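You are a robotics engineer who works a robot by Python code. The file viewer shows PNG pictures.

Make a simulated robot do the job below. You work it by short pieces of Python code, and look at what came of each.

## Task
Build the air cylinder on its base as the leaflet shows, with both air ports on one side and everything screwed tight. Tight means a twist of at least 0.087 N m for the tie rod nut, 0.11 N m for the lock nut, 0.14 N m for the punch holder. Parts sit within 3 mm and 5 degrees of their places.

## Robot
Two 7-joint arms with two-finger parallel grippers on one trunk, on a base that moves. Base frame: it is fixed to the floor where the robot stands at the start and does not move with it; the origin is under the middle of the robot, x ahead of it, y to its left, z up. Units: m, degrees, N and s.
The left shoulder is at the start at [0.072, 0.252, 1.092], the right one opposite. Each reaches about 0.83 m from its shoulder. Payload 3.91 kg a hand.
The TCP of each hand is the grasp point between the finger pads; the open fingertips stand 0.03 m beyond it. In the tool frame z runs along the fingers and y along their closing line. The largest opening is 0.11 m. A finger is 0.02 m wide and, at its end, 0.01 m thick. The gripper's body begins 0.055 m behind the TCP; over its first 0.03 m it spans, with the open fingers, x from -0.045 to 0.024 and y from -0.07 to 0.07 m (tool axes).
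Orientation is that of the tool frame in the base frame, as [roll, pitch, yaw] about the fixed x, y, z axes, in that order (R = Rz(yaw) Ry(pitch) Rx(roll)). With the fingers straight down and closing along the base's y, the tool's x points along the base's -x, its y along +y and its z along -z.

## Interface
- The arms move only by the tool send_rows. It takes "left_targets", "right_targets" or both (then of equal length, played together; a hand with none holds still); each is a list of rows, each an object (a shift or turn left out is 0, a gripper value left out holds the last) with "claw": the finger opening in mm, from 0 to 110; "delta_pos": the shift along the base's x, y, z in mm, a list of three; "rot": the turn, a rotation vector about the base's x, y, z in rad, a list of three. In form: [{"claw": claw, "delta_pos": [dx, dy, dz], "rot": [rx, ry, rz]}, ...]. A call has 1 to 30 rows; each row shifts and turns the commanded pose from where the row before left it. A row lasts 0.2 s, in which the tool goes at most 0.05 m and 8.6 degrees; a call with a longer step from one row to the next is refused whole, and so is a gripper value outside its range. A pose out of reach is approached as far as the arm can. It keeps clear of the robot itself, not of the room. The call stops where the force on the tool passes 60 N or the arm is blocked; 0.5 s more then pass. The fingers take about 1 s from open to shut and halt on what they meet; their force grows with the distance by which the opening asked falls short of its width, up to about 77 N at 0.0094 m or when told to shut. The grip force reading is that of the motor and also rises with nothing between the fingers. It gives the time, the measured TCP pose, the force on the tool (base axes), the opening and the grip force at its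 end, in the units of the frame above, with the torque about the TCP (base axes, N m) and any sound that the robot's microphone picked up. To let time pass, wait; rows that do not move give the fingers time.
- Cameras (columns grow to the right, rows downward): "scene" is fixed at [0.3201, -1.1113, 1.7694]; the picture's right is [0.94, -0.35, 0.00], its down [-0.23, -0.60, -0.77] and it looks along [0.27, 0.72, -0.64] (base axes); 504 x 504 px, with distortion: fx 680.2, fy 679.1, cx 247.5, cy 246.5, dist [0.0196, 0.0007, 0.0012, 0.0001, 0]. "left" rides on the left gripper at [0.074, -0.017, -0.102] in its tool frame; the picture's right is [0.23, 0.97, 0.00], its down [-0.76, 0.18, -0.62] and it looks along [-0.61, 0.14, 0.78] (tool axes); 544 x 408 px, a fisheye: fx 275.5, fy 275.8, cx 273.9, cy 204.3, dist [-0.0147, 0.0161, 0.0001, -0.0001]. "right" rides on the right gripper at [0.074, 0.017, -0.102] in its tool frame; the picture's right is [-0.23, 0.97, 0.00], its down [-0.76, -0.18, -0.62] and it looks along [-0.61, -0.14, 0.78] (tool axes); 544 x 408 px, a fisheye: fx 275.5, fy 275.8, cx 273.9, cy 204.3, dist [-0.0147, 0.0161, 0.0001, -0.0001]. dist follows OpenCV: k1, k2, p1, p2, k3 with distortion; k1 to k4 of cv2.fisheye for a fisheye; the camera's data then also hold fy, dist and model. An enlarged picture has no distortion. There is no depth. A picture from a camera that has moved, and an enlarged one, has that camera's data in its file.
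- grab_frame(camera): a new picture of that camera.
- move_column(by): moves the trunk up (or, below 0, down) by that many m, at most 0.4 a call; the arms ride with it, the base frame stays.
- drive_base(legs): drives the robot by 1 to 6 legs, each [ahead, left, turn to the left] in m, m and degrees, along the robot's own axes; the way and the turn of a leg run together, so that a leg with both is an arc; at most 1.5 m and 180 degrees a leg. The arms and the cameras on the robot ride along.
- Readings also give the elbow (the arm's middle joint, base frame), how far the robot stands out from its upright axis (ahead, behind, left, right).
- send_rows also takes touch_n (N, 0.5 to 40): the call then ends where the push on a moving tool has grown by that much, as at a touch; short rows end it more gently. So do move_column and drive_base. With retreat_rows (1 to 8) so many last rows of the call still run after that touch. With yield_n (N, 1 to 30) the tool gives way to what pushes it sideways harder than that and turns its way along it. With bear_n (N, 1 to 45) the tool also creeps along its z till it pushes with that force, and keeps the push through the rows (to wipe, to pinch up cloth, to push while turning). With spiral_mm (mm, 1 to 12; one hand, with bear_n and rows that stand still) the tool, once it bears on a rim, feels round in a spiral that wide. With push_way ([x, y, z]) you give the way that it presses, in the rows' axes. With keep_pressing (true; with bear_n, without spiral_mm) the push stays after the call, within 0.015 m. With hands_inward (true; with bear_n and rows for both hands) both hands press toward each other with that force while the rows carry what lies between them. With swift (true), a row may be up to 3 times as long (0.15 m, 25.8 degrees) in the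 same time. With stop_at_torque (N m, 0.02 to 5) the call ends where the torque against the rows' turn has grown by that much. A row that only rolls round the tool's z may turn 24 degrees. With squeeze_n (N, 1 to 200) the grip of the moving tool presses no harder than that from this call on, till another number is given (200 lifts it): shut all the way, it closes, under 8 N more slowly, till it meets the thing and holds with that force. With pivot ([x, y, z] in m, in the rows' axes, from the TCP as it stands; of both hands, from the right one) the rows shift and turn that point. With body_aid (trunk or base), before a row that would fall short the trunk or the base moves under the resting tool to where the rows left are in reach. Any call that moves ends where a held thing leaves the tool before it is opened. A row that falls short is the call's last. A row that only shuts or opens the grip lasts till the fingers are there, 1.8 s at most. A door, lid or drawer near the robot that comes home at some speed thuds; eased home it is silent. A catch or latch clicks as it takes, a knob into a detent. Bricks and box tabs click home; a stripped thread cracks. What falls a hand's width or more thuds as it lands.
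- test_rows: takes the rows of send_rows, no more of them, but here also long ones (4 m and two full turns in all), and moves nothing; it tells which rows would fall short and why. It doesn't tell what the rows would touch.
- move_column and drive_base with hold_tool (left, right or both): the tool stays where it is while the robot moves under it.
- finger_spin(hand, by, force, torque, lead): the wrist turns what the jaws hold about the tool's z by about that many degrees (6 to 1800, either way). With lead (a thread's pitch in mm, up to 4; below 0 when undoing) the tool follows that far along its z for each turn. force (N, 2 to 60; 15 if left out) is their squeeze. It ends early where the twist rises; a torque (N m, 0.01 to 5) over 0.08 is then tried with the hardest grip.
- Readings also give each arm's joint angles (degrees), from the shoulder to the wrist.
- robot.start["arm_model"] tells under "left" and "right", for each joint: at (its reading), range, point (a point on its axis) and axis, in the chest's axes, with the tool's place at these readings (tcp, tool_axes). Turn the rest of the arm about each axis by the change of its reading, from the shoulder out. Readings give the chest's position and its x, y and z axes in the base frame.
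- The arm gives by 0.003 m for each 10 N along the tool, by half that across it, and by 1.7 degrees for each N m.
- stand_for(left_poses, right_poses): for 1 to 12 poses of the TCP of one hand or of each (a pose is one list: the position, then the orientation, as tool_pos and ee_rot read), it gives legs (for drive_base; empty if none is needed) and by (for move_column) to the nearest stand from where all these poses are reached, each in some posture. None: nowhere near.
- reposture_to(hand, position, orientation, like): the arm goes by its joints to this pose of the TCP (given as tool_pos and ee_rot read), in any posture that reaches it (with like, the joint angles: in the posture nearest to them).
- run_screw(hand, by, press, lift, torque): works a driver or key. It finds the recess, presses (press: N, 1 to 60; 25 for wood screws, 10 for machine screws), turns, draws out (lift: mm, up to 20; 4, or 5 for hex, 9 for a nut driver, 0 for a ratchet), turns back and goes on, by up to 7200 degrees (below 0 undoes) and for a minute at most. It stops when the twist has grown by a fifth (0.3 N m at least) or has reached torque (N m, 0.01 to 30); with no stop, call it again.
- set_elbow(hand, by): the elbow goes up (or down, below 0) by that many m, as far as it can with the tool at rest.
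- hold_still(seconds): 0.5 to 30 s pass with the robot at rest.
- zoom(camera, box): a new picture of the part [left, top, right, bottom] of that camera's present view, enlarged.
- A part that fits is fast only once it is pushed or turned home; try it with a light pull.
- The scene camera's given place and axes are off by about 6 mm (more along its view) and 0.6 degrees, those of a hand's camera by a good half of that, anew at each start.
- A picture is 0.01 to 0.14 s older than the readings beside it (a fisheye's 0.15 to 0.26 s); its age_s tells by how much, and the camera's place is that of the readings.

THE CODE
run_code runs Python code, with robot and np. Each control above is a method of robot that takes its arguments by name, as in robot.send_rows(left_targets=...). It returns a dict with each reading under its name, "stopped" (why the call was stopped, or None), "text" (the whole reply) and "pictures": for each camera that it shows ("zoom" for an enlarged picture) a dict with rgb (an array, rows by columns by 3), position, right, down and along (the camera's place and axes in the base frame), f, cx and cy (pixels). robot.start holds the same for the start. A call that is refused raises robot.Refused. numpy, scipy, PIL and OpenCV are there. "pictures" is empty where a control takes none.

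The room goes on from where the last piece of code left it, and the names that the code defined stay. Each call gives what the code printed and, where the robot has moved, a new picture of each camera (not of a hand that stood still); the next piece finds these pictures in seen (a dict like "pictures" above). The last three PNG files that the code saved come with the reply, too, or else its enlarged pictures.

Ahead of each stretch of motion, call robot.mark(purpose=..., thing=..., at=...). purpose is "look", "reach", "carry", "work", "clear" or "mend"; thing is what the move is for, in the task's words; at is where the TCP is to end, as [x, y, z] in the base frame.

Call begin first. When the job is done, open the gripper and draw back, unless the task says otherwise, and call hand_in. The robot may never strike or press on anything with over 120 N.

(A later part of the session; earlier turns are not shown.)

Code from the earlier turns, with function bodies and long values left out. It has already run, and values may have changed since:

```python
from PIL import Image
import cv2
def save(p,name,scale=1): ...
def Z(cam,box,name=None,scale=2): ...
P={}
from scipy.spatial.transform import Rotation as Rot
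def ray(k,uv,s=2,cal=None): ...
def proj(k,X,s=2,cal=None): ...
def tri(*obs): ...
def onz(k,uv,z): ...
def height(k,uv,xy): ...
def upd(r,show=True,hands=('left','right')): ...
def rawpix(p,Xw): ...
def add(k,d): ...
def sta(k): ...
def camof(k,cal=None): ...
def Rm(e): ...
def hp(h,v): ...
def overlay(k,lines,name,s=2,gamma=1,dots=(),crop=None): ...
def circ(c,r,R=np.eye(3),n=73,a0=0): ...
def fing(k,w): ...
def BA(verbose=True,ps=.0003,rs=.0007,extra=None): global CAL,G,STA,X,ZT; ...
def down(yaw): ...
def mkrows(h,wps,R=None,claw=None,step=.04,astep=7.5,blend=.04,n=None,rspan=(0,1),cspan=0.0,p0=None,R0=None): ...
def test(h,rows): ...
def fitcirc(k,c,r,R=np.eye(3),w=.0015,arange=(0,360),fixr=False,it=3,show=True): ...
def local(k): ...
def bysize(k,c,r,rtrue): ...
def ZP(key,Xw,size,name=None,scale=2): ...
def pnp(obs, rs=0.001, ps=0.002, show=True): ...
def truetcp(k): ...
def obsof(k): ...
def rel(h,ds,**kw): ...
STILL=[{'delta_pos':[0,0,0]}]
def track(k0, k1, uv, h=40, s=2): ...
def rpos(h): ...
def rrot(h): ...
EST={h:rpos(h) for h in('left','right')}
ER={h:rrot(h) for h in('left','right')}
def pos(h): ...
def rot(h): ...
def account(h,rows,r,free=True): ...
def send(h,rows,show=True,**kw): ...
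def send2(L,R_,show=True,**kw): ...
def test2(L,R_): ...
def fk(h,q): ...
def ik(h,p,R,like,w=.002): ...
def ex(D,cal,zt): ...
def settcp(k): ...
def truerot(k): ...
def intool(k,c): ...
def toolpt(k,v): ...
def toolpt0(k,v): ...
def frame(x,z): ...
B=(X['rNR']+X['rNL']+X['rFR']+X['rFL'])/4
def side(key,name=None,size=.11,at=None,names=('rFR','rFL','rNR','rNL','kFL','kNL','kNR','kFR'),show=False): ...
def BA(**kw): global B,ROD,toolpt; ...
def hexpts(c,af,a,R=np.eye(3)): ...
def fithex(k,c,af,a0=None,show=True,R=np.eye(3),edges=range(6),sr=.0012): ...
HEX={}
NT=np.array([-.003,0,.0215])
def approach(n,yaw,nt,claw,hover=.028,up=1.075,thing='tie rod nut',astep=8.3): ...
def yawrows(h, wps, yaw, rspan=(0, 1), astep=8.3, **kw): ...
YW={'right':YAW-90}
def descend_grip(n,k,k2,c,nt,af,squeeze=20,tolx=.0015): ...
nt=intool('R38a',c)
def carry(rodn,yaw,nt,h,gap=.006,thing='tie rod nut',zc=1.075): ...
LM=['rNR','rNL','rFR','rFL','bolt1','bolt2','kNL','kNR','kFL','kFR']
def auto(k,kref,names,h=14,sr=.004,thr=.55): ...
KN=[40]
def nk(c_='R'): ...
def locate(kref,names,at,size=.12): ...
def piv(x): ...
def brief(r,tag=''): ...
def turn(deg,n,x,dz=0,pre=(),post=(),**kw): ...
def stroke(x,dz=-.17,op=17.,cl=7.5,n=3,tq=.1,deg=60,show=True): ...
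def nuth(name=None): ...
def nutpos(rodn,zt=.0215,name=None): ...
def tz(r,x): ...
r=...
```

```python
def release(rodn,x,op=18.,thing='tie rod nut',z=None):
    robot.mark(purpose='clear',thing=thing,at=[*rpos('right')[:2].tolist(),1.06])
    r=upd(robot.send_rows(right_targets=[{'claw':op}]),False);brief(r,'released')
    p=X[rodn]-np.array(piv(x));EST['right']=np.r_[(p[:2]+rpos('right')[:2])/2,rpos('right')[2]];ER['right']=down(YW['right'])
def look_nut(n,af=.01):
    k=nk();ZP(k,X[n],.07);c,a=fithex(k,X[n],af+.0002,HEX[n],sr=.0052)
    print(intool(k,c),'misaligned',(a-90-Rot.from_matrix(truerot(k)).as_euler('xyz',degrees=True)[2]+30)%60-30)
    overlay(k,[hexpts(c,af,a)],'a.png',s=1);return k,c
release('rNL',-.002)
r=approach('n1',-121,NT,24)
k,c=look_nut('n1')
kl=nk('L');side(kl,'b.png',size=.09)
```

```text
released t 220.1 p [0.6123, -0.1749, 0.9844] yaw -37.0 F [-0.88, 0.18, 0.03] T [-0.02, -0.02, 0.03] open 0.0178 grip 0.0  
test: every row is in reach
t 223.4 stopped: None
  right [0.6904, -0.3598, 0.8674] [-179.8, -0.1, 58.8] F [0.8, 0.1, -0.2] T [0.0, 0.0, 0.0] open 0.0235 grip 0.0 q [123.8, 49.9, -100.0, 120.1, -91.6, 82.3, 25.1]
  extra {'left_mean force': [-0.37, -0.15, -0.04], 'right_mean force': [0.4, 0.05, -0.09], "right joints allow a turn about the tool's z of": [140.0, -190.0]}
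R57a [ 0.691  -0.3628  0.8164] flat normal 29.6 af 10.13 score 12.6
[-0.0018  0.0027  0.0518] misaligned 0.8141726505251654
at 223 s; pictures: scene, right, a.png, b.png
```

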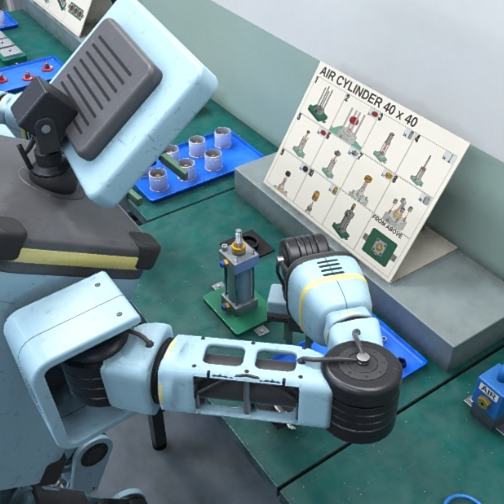

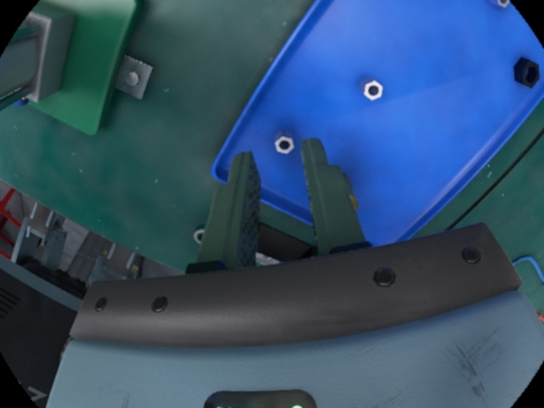

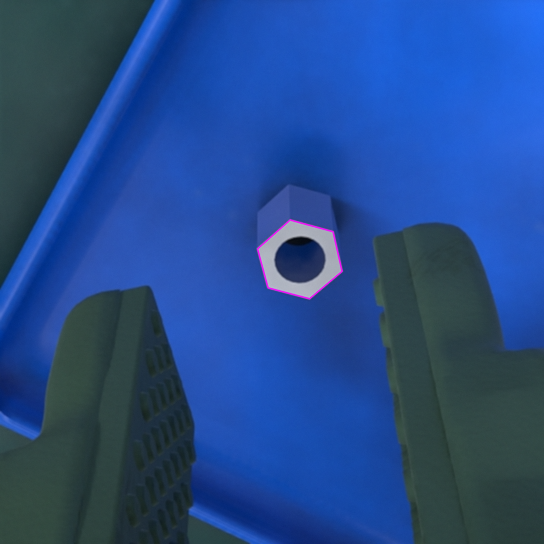

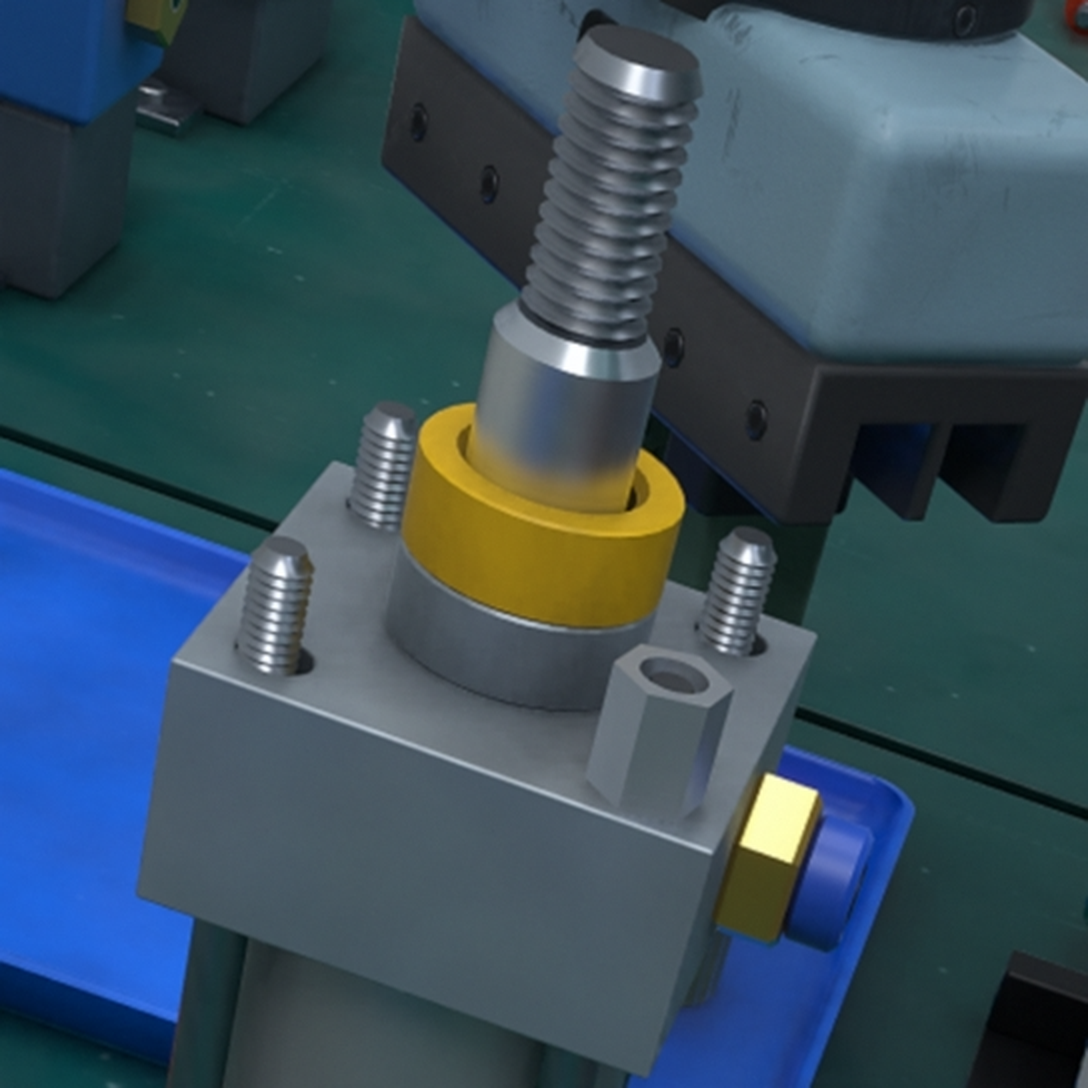

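```python
def capcorners(name=None):
    k='S%d'%KN[0];KN[0]+=1;ZP(k,B,.12,name)
    ref=dict(kNL=(287,573),kNR=(535,815),kFR=(908,646));z=X['kNL'][2];new={}
    for n,uv in ref.items():
        g=lambda kk: cv2.resize(P[kk]['rgb'],None,fx=2,fy=2,interpolation=cv2.INTER_CUBIC).astype(np.float32)
        h=16;m=14;t=g('S31')[uv[1]-h:uv[1]+h+1,uv[0]-h:uv[0]+h+1];b=np.round(proj(k,X[n])).astype(int)
        R_=cv2.matchTemplate(g(k)[b[1]-h-m:b[1]+h+m+1,b[0]-h-m:b[0]+h+m+1],t,cv2.TM_CCOEFF_NORMED);_,mx,_,l=cv2.minMaxLoc(R_)
        new[n]=onz(k,b+np.array(l)-m,z);print(n,round(mx,2),(new[n]-X[n])*1e3)
    X.update(new);X['kFL']=X['kNL']+X['kFR']-X['kNR']
capcorners('c.png')
def descend_grip(n,k,c,nt,af,squeeze=20,tolx=.0012,claw=None,cl=0.):
    k2=nk();EST['right']=X[n]-(c-truetcp(k));g=X[n]-down(YW['right']).apply(nt)
    r=send('right',mkrows('right',[g+[0,0,.014],g],step=.008,claw=claw)+STILL*2,show=False)
    ZP(k2,X[n],.06);c,a=fithex(k2,toolpt(k2,nt),af+.0002,HEX[n],sr=.0036);e=intool(k2,c);print('before grip',e,'z',truetcp(k2)[2]-X[n][2],rpos('right')[2]-X[n][2],r['right_mean force'])
    d=truerot(k2)@((e-nt)*[1,1,0]);rows=[]
    if abs(e[0]-nt[0])>tolx or abs(e[1])>.0015: rows=[{'delta_pos':(d*800).tolist()}]
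    r=send('right',rows+[{'claw':cl}]+STILL,squeeze_n=squeeze)
    k3=nk();ZP(k3,X[n],.06);c,a=fithex(k3,toolpt(k3,nt),af+.0002,HEX[n],sr=.0028);e=intool(k3,c);print('held',e)
    overlay(k3,[hexpts(c,af,a),hexpts(c-[0,0,.012],af,a)],'a.png',s=1)
    return e
nt=descend_grip('n1',k,c,NT,.01,claw=20)
```

```text
kNL 1.0 [-0.4817 -0.2613  0.    ]
kNR 1.0 [-0.5097 -0.3929  0.1745]
kFR 1.0 [-0.3447  0.0251 -0.0374]
R60a [ 0.6909 -0.3638  0.8151] flat normal 29.7 af 10.22 score 14.9
before grip [-0.0042  0.      0.0215] z 0.02024016757251257 0.01952355254027094 [-0.09, -0.23, -0.38]
t 226.3 stopped: None
  right [0.6936, -0.3596, 0.8358] [-179.8, -0.1, 58.8] F [0.0, 0.3, 0.1] T [0.0, -0.01, 0.0] open 0.0097 grip 15.9 q [120.5, 49.2, -102.5, 118.5, -95.5, 78.9, 24.7]
  extra {'left_mean force': [-0.06, 0.1, -0.05], 'right_mean force': [-0.18, 0.14, -0.19], "right joints allow a turn about the tool's z of": [150.0, -190.0]}
R61a [ 0.6906 -0.3642  0.815 ] flat normal 28.3 af 10.21 score 9.2
held [-0.0045 -0.      0.0215]
at 226 s; pictures: scene, right, c.png, a.png
```

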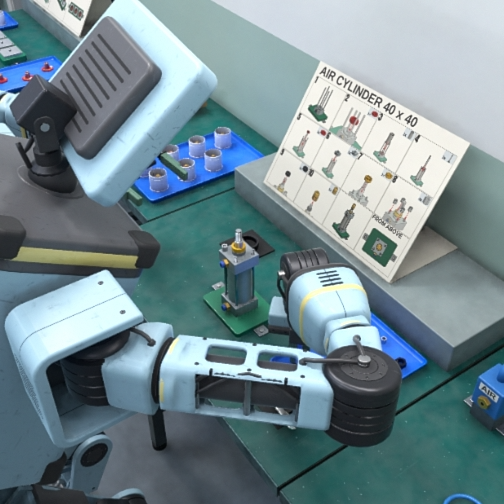

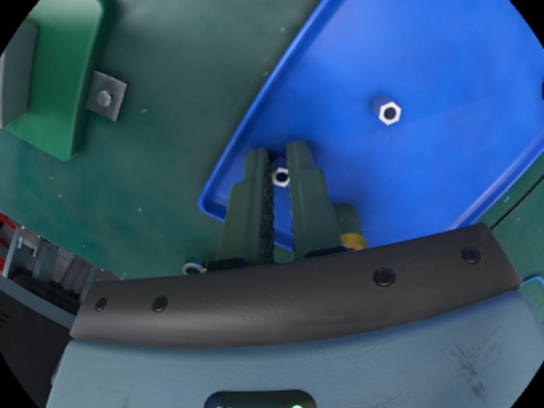

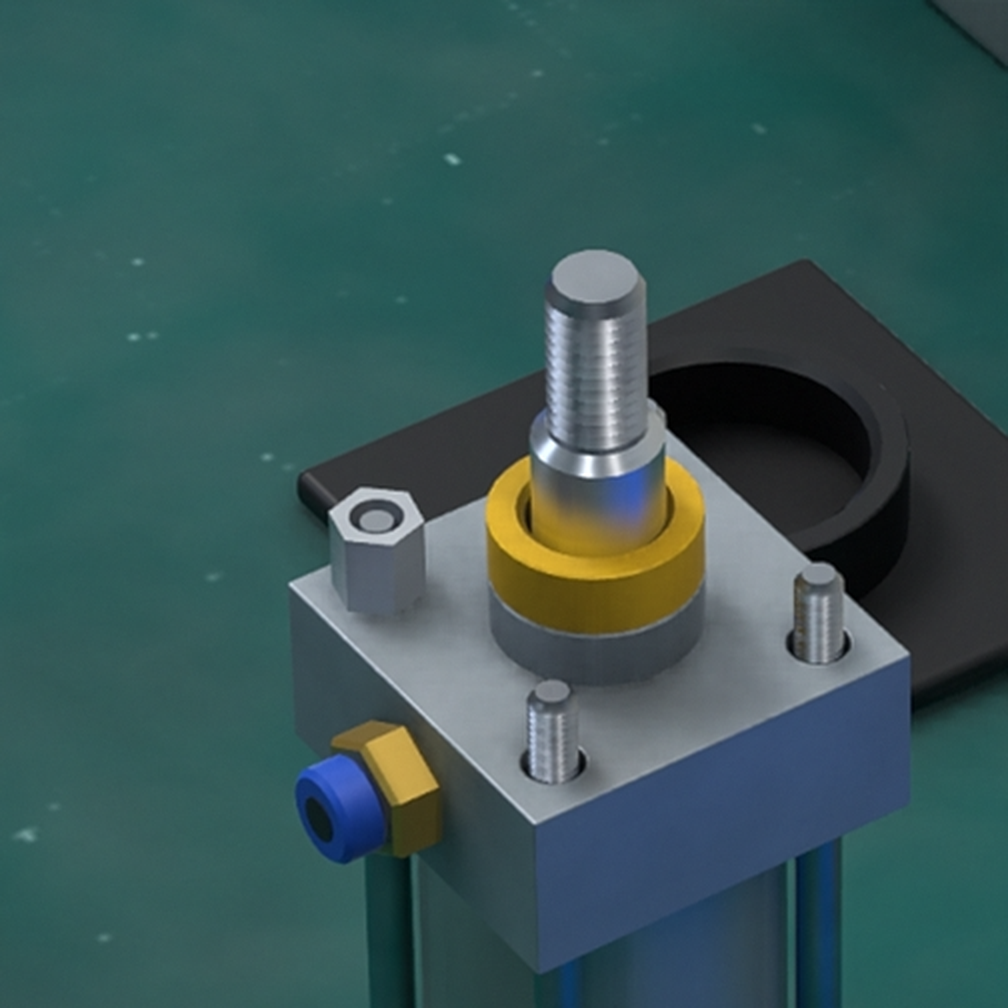

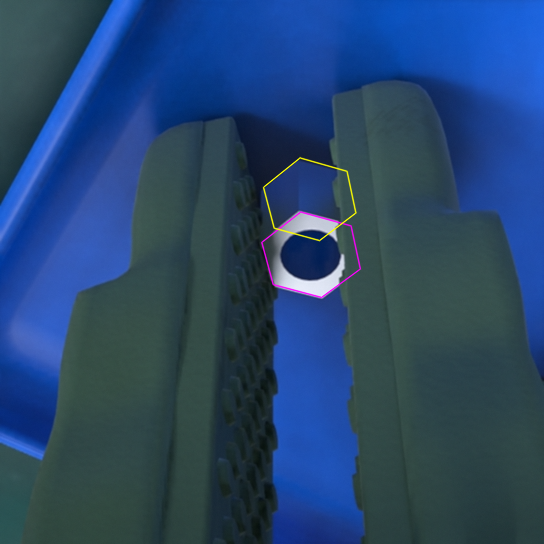

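```python
def atdepth(e,z):
    o=np.array([.0745,.0169,-.0999]);return o+(e-o)*(z-o[2])/(e[2]-o[2])
nt=atdepth(nt,.020);print(nt)
r=carry('rFR',-181,nt,.012)
def views(rodn,af=.01,h=.012,size=.12):
    kl=nk('L');side(kl,size=.09);k=nk();ZP(k,X[rodn],size);P[k]['sig']=1.2
    c=toolpt(k,nt);a=YW['right']+90
    overlay(kl,[hexpts(c-[0,0,h],af,a)],'b.png',gamma=.8,s=1);overlay(k,[hexpts(c,af,a)],'a.png',dots=[X[a_] for a_ in LM],gamma=.8)
    print(k,kl,{n:tuple(np.round(proj(k,X[n])).astype(int).tolist()) for n in X if (n in LM or n.startswith('speck')) and (abs(proj(k,X[n])-544)<540).all()})
    return k,kl
kref,kl=views('rFR')
```

```text
[-0.0035  0.0002  0.02  ]
test: every row is in reach
t 230.0 stopped: None
  right [0.6639, -0.2064, 0.9977] [180.0, 0.4, -1.1] F [0.5, 0.5, -0.4] T [0.01, 0.03, -0.02] open 0.0097 grip 15.4 q [140.4, 22.8, -97.2, 104.6, -71.5, 86.1, 94.8]
  extra {'left_mean force': [0.13, 0.01, -0.53], 'right_mean force': [-0.06, 0.04, -0.38], "right joints allow a turn about the tool's z of": [80.0, -270.0]}
tgt [ 0.6629 -0.2051  0.9991]
R63a L62a {'speck2': (20, 566), 'bolt1': (841, 160), 'bolt2': (259, 471), 'speck8': (861, 548), 'speck10': (938, 95), 'rNR': (694, 777), 'rNL': (461, 869), 'rFR': (569, 570), 'rFL': (315, 688), 'kFL': (253, 626), 'kNL': (456, 872), 'kNR': (765, 749), 'kFR': (601, 454)}
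at 230 s; pictures: scene, right, b.png, a.png
```

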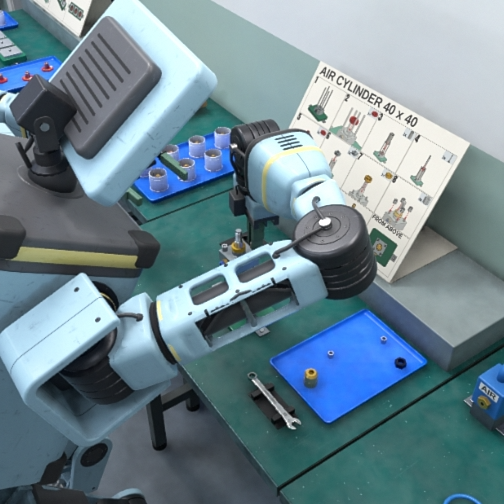

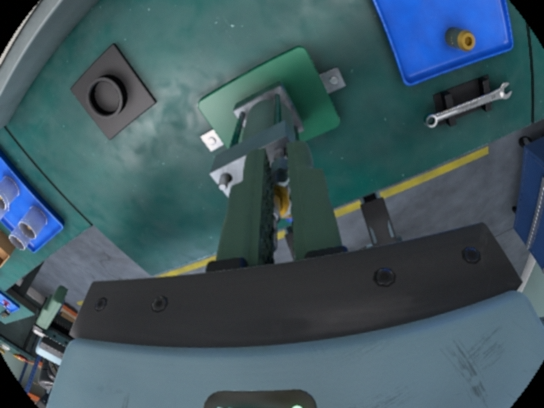

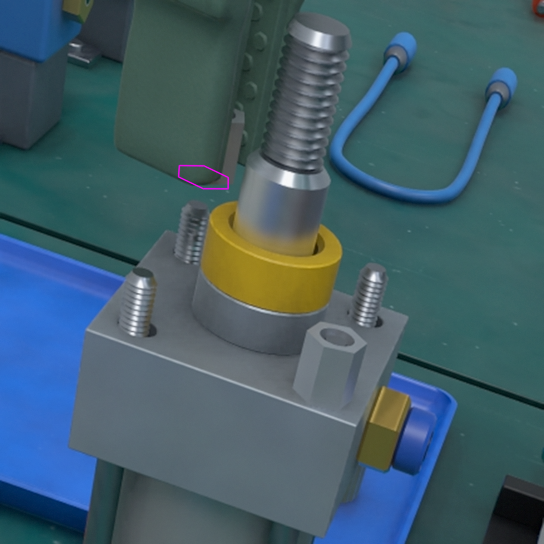

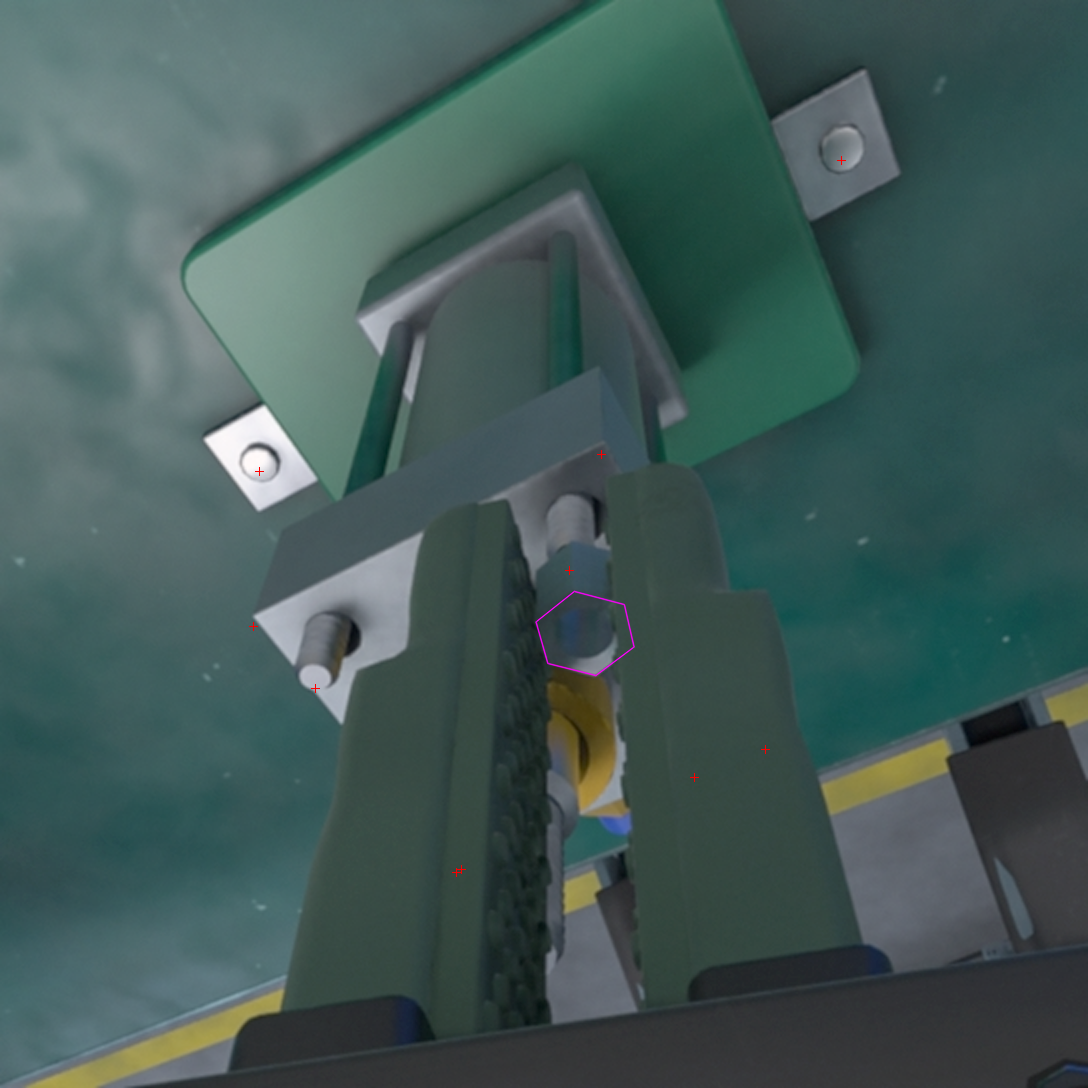

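```python
o=dict(bolt1=(843,149),bolt2=(260,463),speck2=(19,561),speck8=(863,541),speck10=(939,85),rFL=(315,677),kFL=(254,615),kFR=(604,442))
T=pnp({kref:o},rs=.002);EST['right']=T.copy();names=list(o);e=toolpt(kref,nt+[0,0,.012])-X['rFR'];print(e)
c=toolpt(kref,nt);overlay(kl,[hexpts(c-[0,0,.012],.01,YW['right']+90),hexpts(c,.01,YW['right']+90)],'b.png',gamma=.8,s=4,crop=(500,300,1200,1000),dots=[X['rFR']])
```

```text
pnp [-1.4695  0.1512  1.1556 -0.3421  1.1934  0.8714] res [ 0.2  0.8 -0.5  1.1  0.2 -0.7 -0.5 -0.1  0.8 -0.1  0.5  0.  -0.1  0.3 -0.7 -0.8]
[-0.0005 -0.0012  0.0046]
at 230 s; pictures: b.png
```

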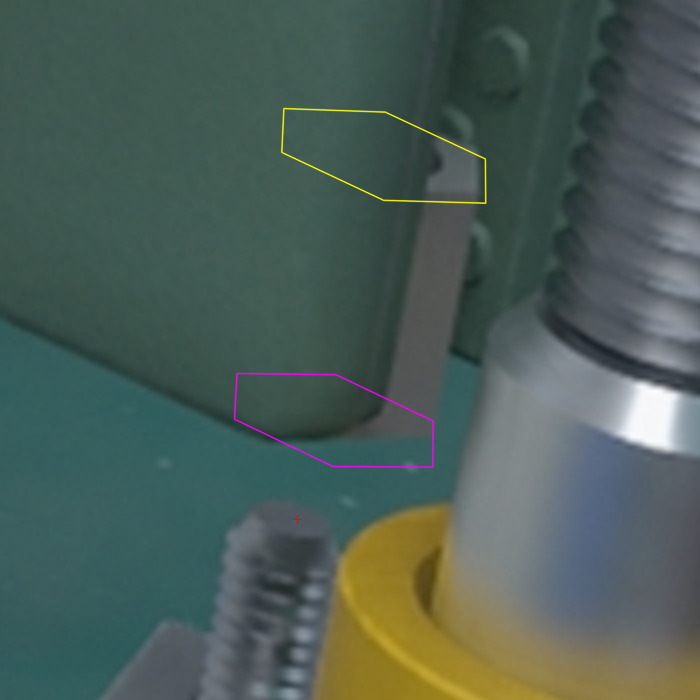

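```python
nt=atdepth(nt,.0195)
def seat(rodn,kref,names,h=.011,maxd=.022,touch=4,tol=.0008,k=None):
    e=toolpt(k or kref,nt+[0,0,h])-X[rodn]
    for it in range(3):
        if np.linalg.norm(e[:2])<tol and e[2]<.0045: break
        dz=-max(0,e[2]-.003)*1000
        r=send('right',[{'delta_pos':[-e[0]*430,-e[1]*430,dz/2]}]*2+STILL*2,show=False)
        k=locate(kref,names,X[rodn]);e=toolpt(k,nt+[0,0,h])-X[rodn];print('offset',e)
    if np.linalg.norm(e[:2])>=tol: return None
    r=send('right',[{'delta_pos':[0,0,-1]}]*int(maxd*1000),touch_n=touch,show=False);brief(r,'seat')
    k=locate(kref,names,X[rodn]);e=toolpt(k,nt+[0,0,h])-X[rodn];print('on by',e)
    overlay(k,[],'a.png',dots=[X[rodn]],gamma=.7,crop=(300,350,850,800));return e
e=seat('rFR',kref,names,maxd=.015)
kl=nk('L');ZP(kl,X['rFR'],.06,'b.png',1)
```

```text
pnp [-0.8264  0.4316 -0.0439 -1.4181  0.8314  1.7257] res [ 0.4 -0.6  0.1  0.6  0.3  0.5  0.2  0.2 -0.3  0.6  0.  -0.  -0.3 -0.4 -0.2 -0.2]
offset [-0.0008  0.0003  0.0022]
pnp [-0.2654  1.3595  0.4459 -0.631   0.5329  1.189 ] res [ 0.3  0.   0.1  0.2  0.9  0.1  0.1  0.4  0.4 -0.1 -0.2  0.   0.  -0.3 -0.8  0. ]
offset [-0.0004  0.0001  0.003 ]
STOP stopped in row 12 (right hand): the force on the tool changed by as much as was asked; the commanded pose now lies on the row's line, as far along as the tool got
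seat t 234.7 p [0.6651, -0.2048, 0.9857] yaw 178.9 F [-0.4, -0.2, 0.6] T [0.0, 0.01, -0.05] open 0.0097 grip 15.1  stopped in row 12 (right hand): the force on the tool changed by as much as was asked; the commanded pose now 
pnp [-1.5387  0.5248  0.0696  0.6582  1.0745  0.0258] res [-0.3  0.5  0.5  0.5  1.7 -0.1  0.3 -0.2 -0.6  0.7 -1.9  0.3 -1.   0.5  7.  -3.7]
on by [ 0.0006 -0.0006 -0.0054]
at 235 s; pictures: scene, right, a.png, b.png
```

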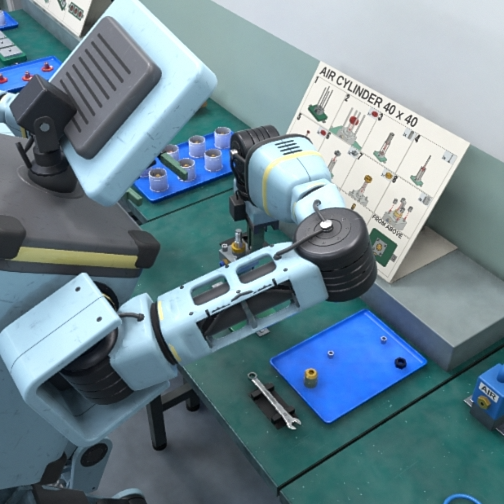

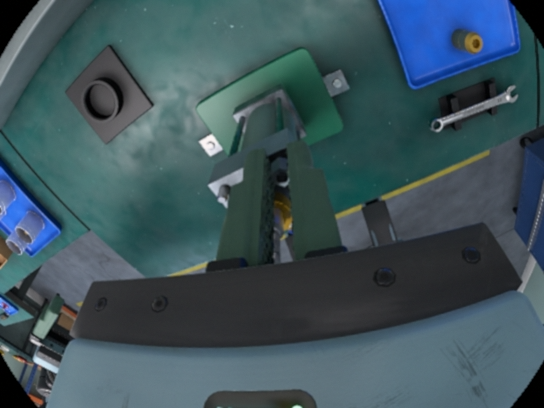

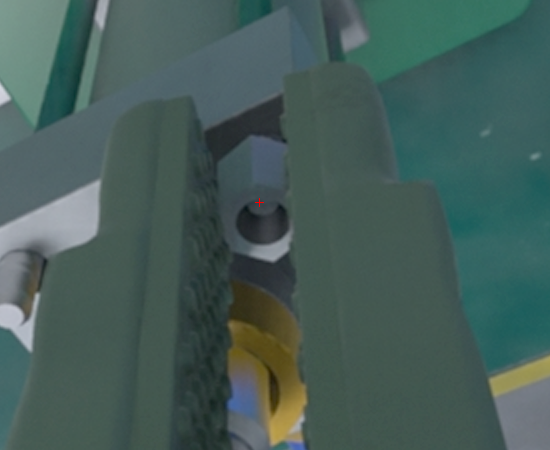

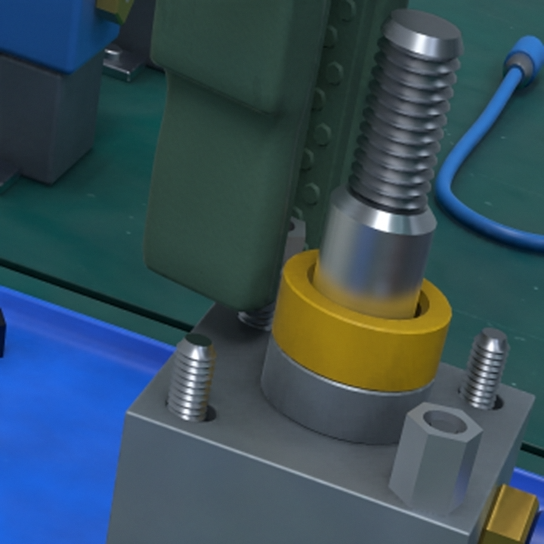

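```python
robot.mark(purpose='work',thing='tie rod nut',at=(pos('right')-[0,0,.003]).tolist())
r=turn(-60,6,nt[0],dz=-.2,pre=[{'delta_pos':[0,0,-.6]}],stop_at_torque=.12);brief(r)
def shot(rodn,size=.05):
    kl=nk('L');ZP(kl,X[rodn],size);return P[kl]['rgb']
ims=[shot('rFR')]
if not r['stopped']:
    for i in range(8):
        r=stroke(nt[0],dz=-.07,show=i%4==3)
        if r['stopped']: break
ims.append(shot('rFR'));Image.fromarray(np.hstack(ims)).save('b.png');print(nutpos('rFR',zt=.0205,name='a.png'))
```

```text
t 236.6 p [0.6632, -0.2086, 0.9854] yaw 119.1 F [-3.6, -5.3, 2.1] T [-0.08, 0.1, 0.03] open 0.0097 grip 15.2  
turn t 251.1 p [0.664, -0.2075, 0.9845] yaw 118.9 F [-1.9, -2.7, 2.9] T [-0.04, -0.01, 0.01] open 0.0096 grip 18.8  
turn t 265.8 p [0.6628, -0.2085, 0.9835] yaw 118.6 F [-1.7, -6.1, 1.8] T [-0.04, 0.02, 0.0] open 0.0096 grip 18.1  
[-0.002   0.0001  0.0205]
at 266 s; pictures: scene, right, b.png, a.png
```

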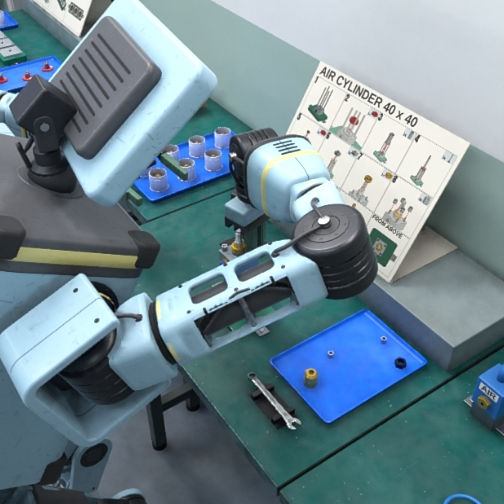

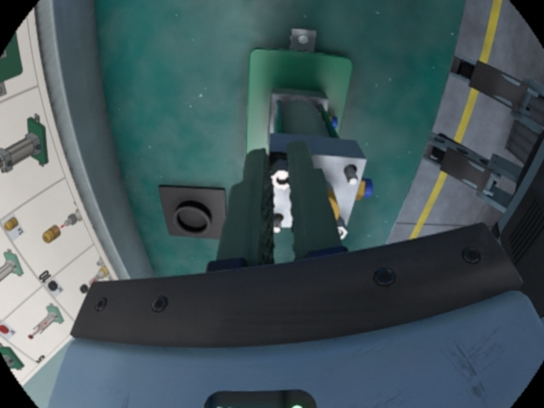

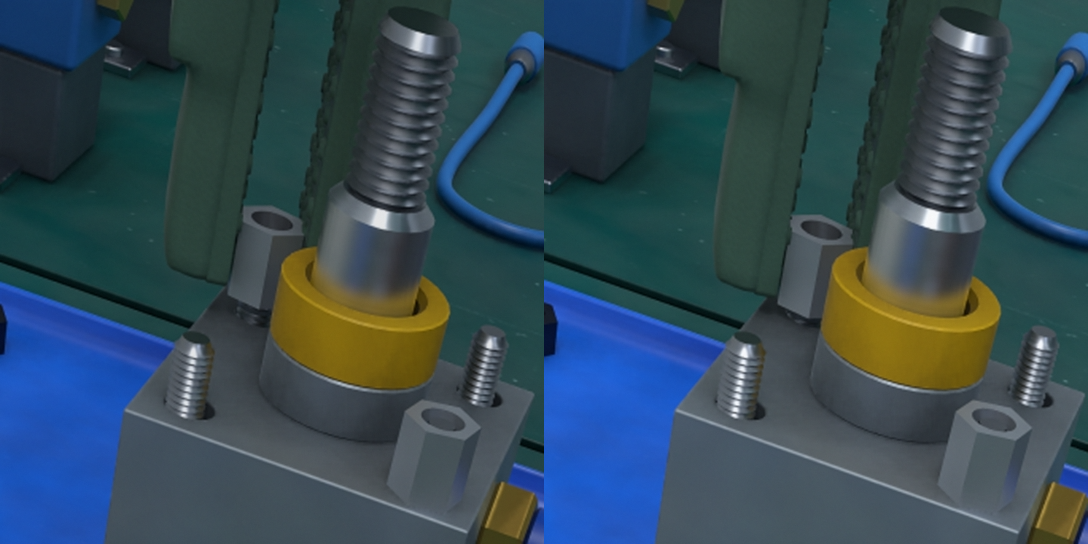

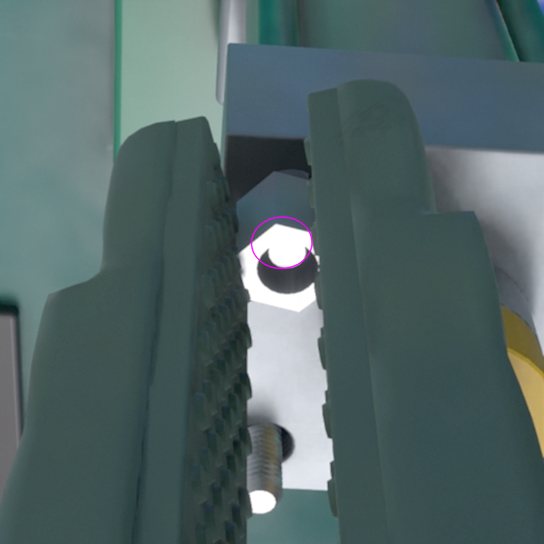

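```python
def rundown(x,nfast,nslow,dz=-.03):
    for i in range(nfast+nslow):
        r=stroke(x,dz=dz,n=3 if i<nfast else 6,cl=7.5 if i<nfast else 6.,show=i%4==3)
        if r['stopped']: print('stroke',i);break
    return r
def tighten(x,goal,ylo,cl=6.,op=17.,step=3,lim=.35,nmax=14):
    good=0
    for i in range(nmax):
        if YW['right']-step<ylo-4:
            r=turn(60,3,x,pre=[{'claw':op}],post=[{'claw':cl}]);brief(r,'regrip')
        r=turn(-step,1,x,post=STILL,stop_at_torque=lim);t=tz(r,x);brief(r,'step %.3f'%t)
        good=good+1 if t>goal*.8 else 0
        if r['stopped'] or (t>goal and good>=2): break
    return r
r=rundown(-.0042,13,7)
if r['stopped'] and 'torque' in r['stopped']:
    ims=[shot('rFR')];nutpos('rFR',name='a.png')
    r=tighten(-.0042,.15,-241)
    ims.append(shot('rFR'));Image.fromarray(np.hstack(ims)).save('b.png');nutpos('rFR',name='c.png')
```

```text
turn t 281.1 p [0.6628, -0.2087, 0.9834] yaw 119.3 F [0.0, -8.7, 2.5] T [-0.16, -0.05, 0.06] open 0.0096 grip 19.0  
turn t 297.3 p [0.6625, -0.2085, 0.9842] yaw 119.0 F [0.0, -5.3, 0.2] T [-0.08, -0.03, 0.02] open 0.0096 grip 19.0  
turn t 312.3 p [0.6622, -0.2103, 0.984] yaw 119.0 F [0.2, -6.7, 2.2] T [-0.15, 0.05, 0.02] open 0.0094 grip 19.9  
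turn t 331.0 p [0.6627, -0.2085, 0.9834] yaw 119.2 F [-2.7, -1.8, -0.9] T [0.01, 0.04, -0.06] open 0.0097 grip 18.5  
turn t 334.3 p [0.6656, -0.206, 0.9827] yaw 171.1 F [-1.0, -1.7, 0.7] T [-0.05, 0.02, -0.03] open 0.0093 grip 25.9  stopped in row 3 (right hand): the torque grew by the amount asked; the commanded pose is now the measured one
stroke 16
step 0.114 t 334.8 p [0.6651, -0.2051, 0.9835] yaw 168.0 F [-1.0, -3.7, 0.8] T [0.0, 0.02, 0.13] open 0.0093 grip 25.3  
step 0.134 t 335.3 p [0.665, -0.2053, 0.9835] yaw 165.4 F [2.0, -2.1, 0.1] T [-0.05, -0.04, 0.14] open 0.0093 grip 25.8  
step 0.135 t 335.9 p [0.6648, -0.2055, 0.9836] yaw 162.1 F [3.3, -2.4, -0.1] T [0.0, -0.07, 0.14] open 0.0093 grip 25.6  
step 0.158 t 336.3 p [0.6656, -0.206, 0.9828] yaw 159.3 F [2.7, -1.5, 1.3] T [-0.04, -0.11, 0.16] open 0.0094 grip 26.6
at 336 s; pictures: scene, right, a.png, b.png, c.png
```

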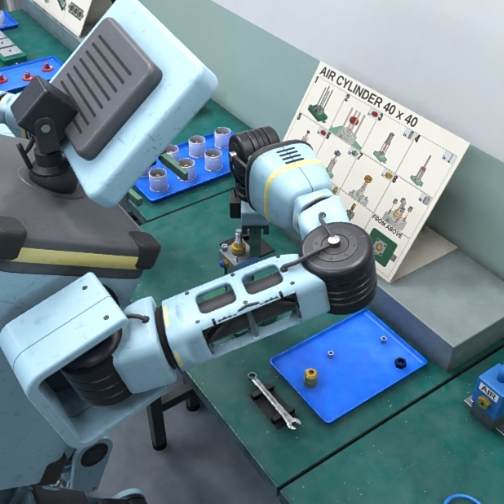

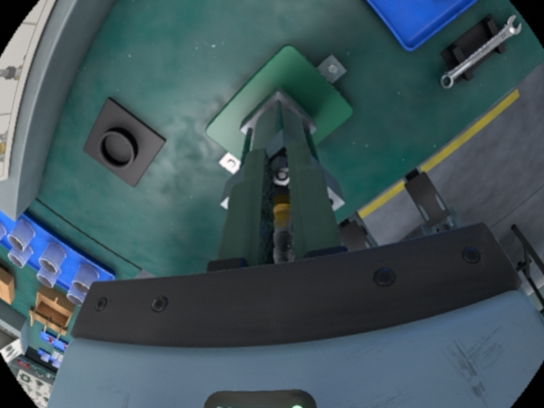

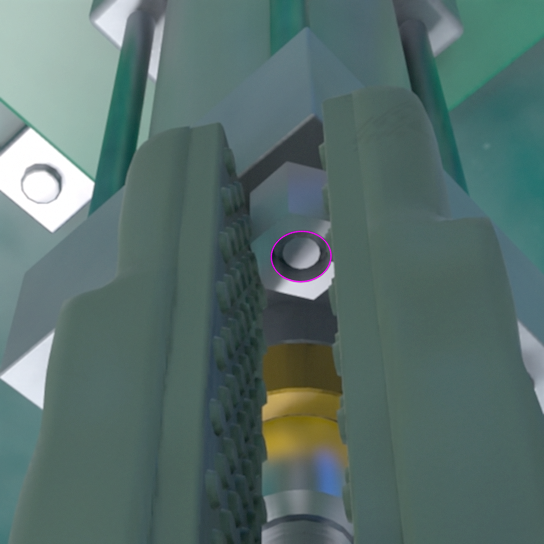

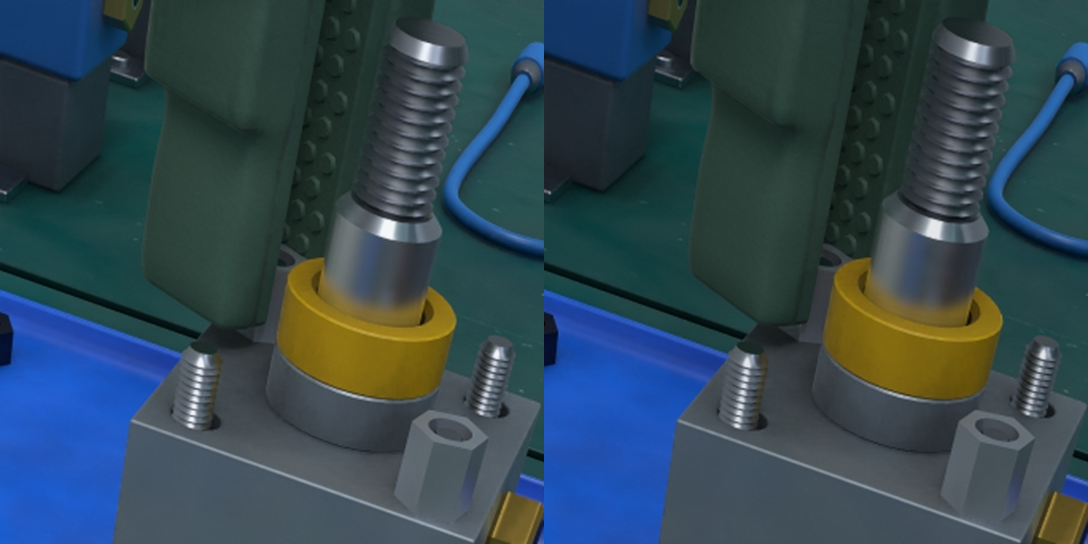

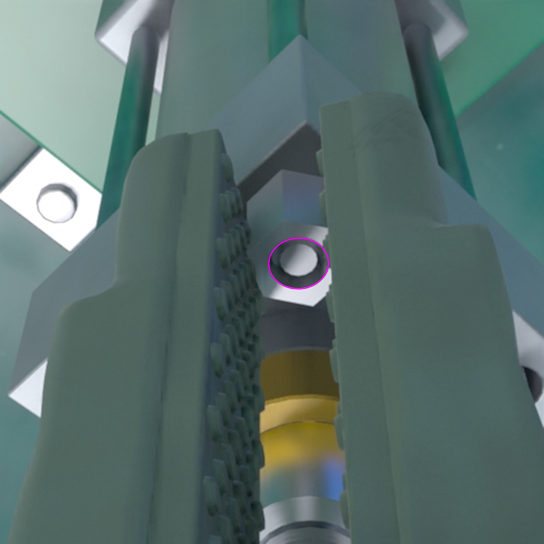

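```python
release('rFR',-.004)
r=approach('n2',-135.3,NT,24)
k,c=look_nut('n2')
capcorners('c.png')
e=intool(k,c)
if abs(e[1])<.006 and abs(e[0]-NT[0])<.006:
    nt=descend_grip('n2',k,c,NT,.01)
```

```text
released t 336.9 p [0.6639, -0.2054, 0.9839] yaw 158.8 F [1.08, -0.6, 0.27] T [0.01, 0.04, 0.02] open 0.0185 grip 0.0  
test: every row is in reach
t 340.0 stopped: None
  right [0.7521, -0.3681, 0.8647] [179.8, 0.0, 44.5] F [0.7, 0.7, -0.4] T [-0.01, 0.01, -0.02] open 0.0244 grip 0.0 q [117.8, 48.5, -92.8, 107.5, -93.3, 86.0, 28.5]
  extra {'left_mean force': [-0.01, 0.17, 0.23], 'right_mean force': [0.19, 0.64, -0.12], "right joints allow a turn about the tool's z of": [140.0, -200.0]}
R75a [ 0.7521 -0.3714  0.8164] flat normal 14.7 af 10.12 score 12.0
[-0.0012  0.0015  0.0494] misaligned 0.21706280376272957
kNL 1.0 [ 0.1717  0.1358 -0.    ]
kNR 1.0 [ 0.0505 -0.2084  0.    ]
kFR 0.99 [-0.0204 -0.3858 -0.    ]
R77a [ 0.7528 -0.3723  0.8149] flat normal 14.7 af 10.17 score 15.6
before grip [-0.0043 -0.0011  0.0215] z 0.020015235767452344 0.02220422877046646 [-0.02, -0.29, -0.17]
t 343.2 stopped: None
  right [0.7545, -0.3705, 0.8382] [179.8, -0.1, 44.4] F [0.4, -0.2, 0.5] T [-0.01, 0.03, -0.01] open 0.0089 grip 44.3 q [114.9, 48.1, -93.8, 106.1, -96.0, 83.5, 28.0]
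  extra {'left_mean force': [-0.02, -0.02, -0.25], 'right_mean force': [-0.53, 0.24, 0.01], "right joints allow a turn about the tool's z of": [140.0, -200.0]}
R78a [ 0.7531 -0.3735  0.8165] flat normal 15.0 af 10.04 score 9.3
held [-0.0029  0.0002  0.0215]
at 343 s; pictures: scene, right, c.png, a.png
```

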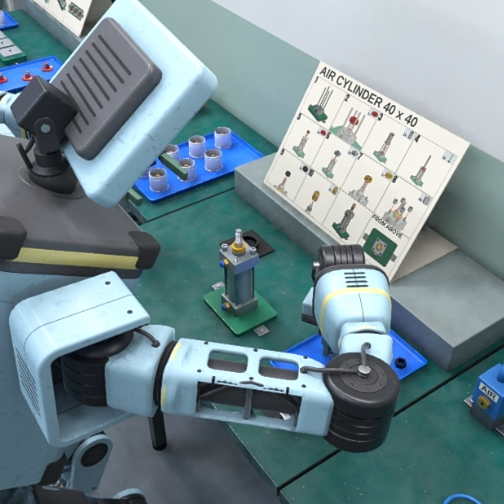

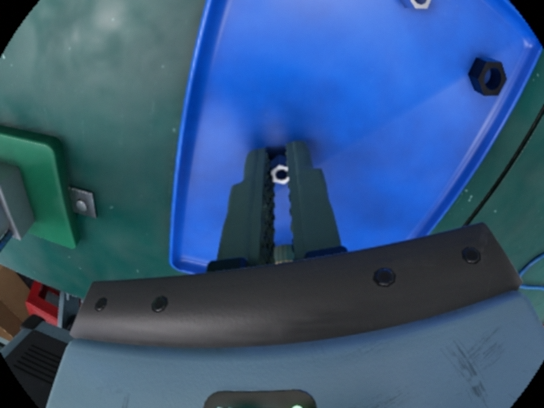

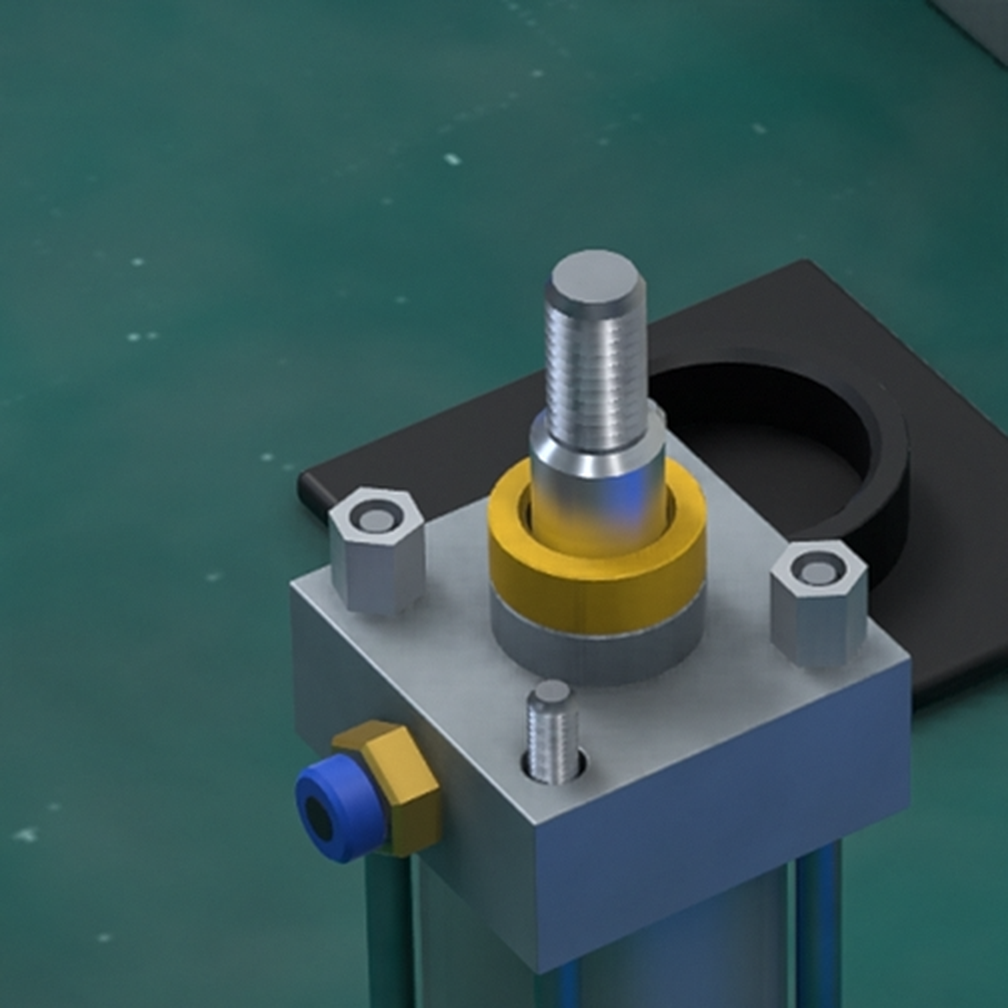

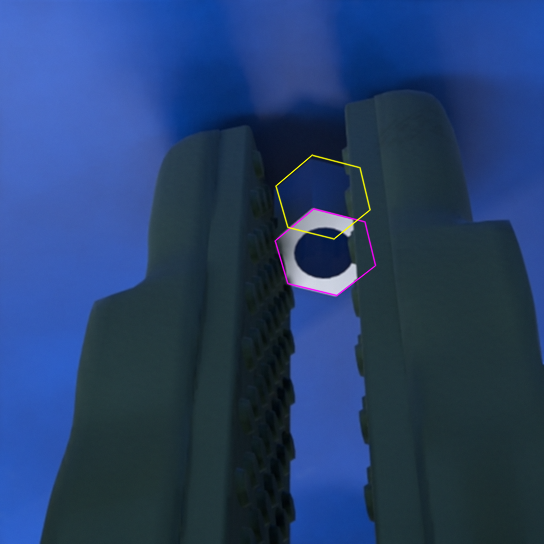

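```python
r=carry('rFL',-91,nt,.011,gap=.007)
_side=side
def side(key,name=None,size=.11,at=None,show=False): return _side(key,name,size,at,names=('rNR','kFL','kNL','kNR','kFR'),show=show)
kref,kl=views('rFL',h=.011)
```

```text
test: every row is in reach
t 347.3 stopped: None
  right [0.6526, -0.1679, 1.0008] [179.8, 0.0, 88.7] F [-0.5, -0.7, 0.5] T [0.02, -0.02, 0.05] open 0.0089 grip 44.1 q [133.6, 16.3, -88.3, 100.4, -76.7, 92.9, 9.8]
  extra {'left_mean force': [-0.01, -0.01, -0.29], 'right_mean force': [0.22, 0.35, 0.13], "right joints allow a turn about the tool's z of": [180.0, -180.0]}
tgt [ 0.65   -0.1653  1.0005]
R80a L79a {'bolt1': (675, 615), 'bolt2': (346, 25), 'speck6': (523, 798), 'speck7': (697, 901), 'speck8': (325, 671), 'speck9': (959, 184), 'speck10': (709, 665), 'rNR': (469, 886), 'rNL': (321, 701), 'rFR': (699, 791), 'rFL': (572, 579), 'speck12': (996, 97), 'kFL': (596, 471), 'kNL': (255, 648), 'kNR': (458, 897), 'kFR': (762, 771)}
at 347 s; pictures: scene, right, b.png, a.png
```

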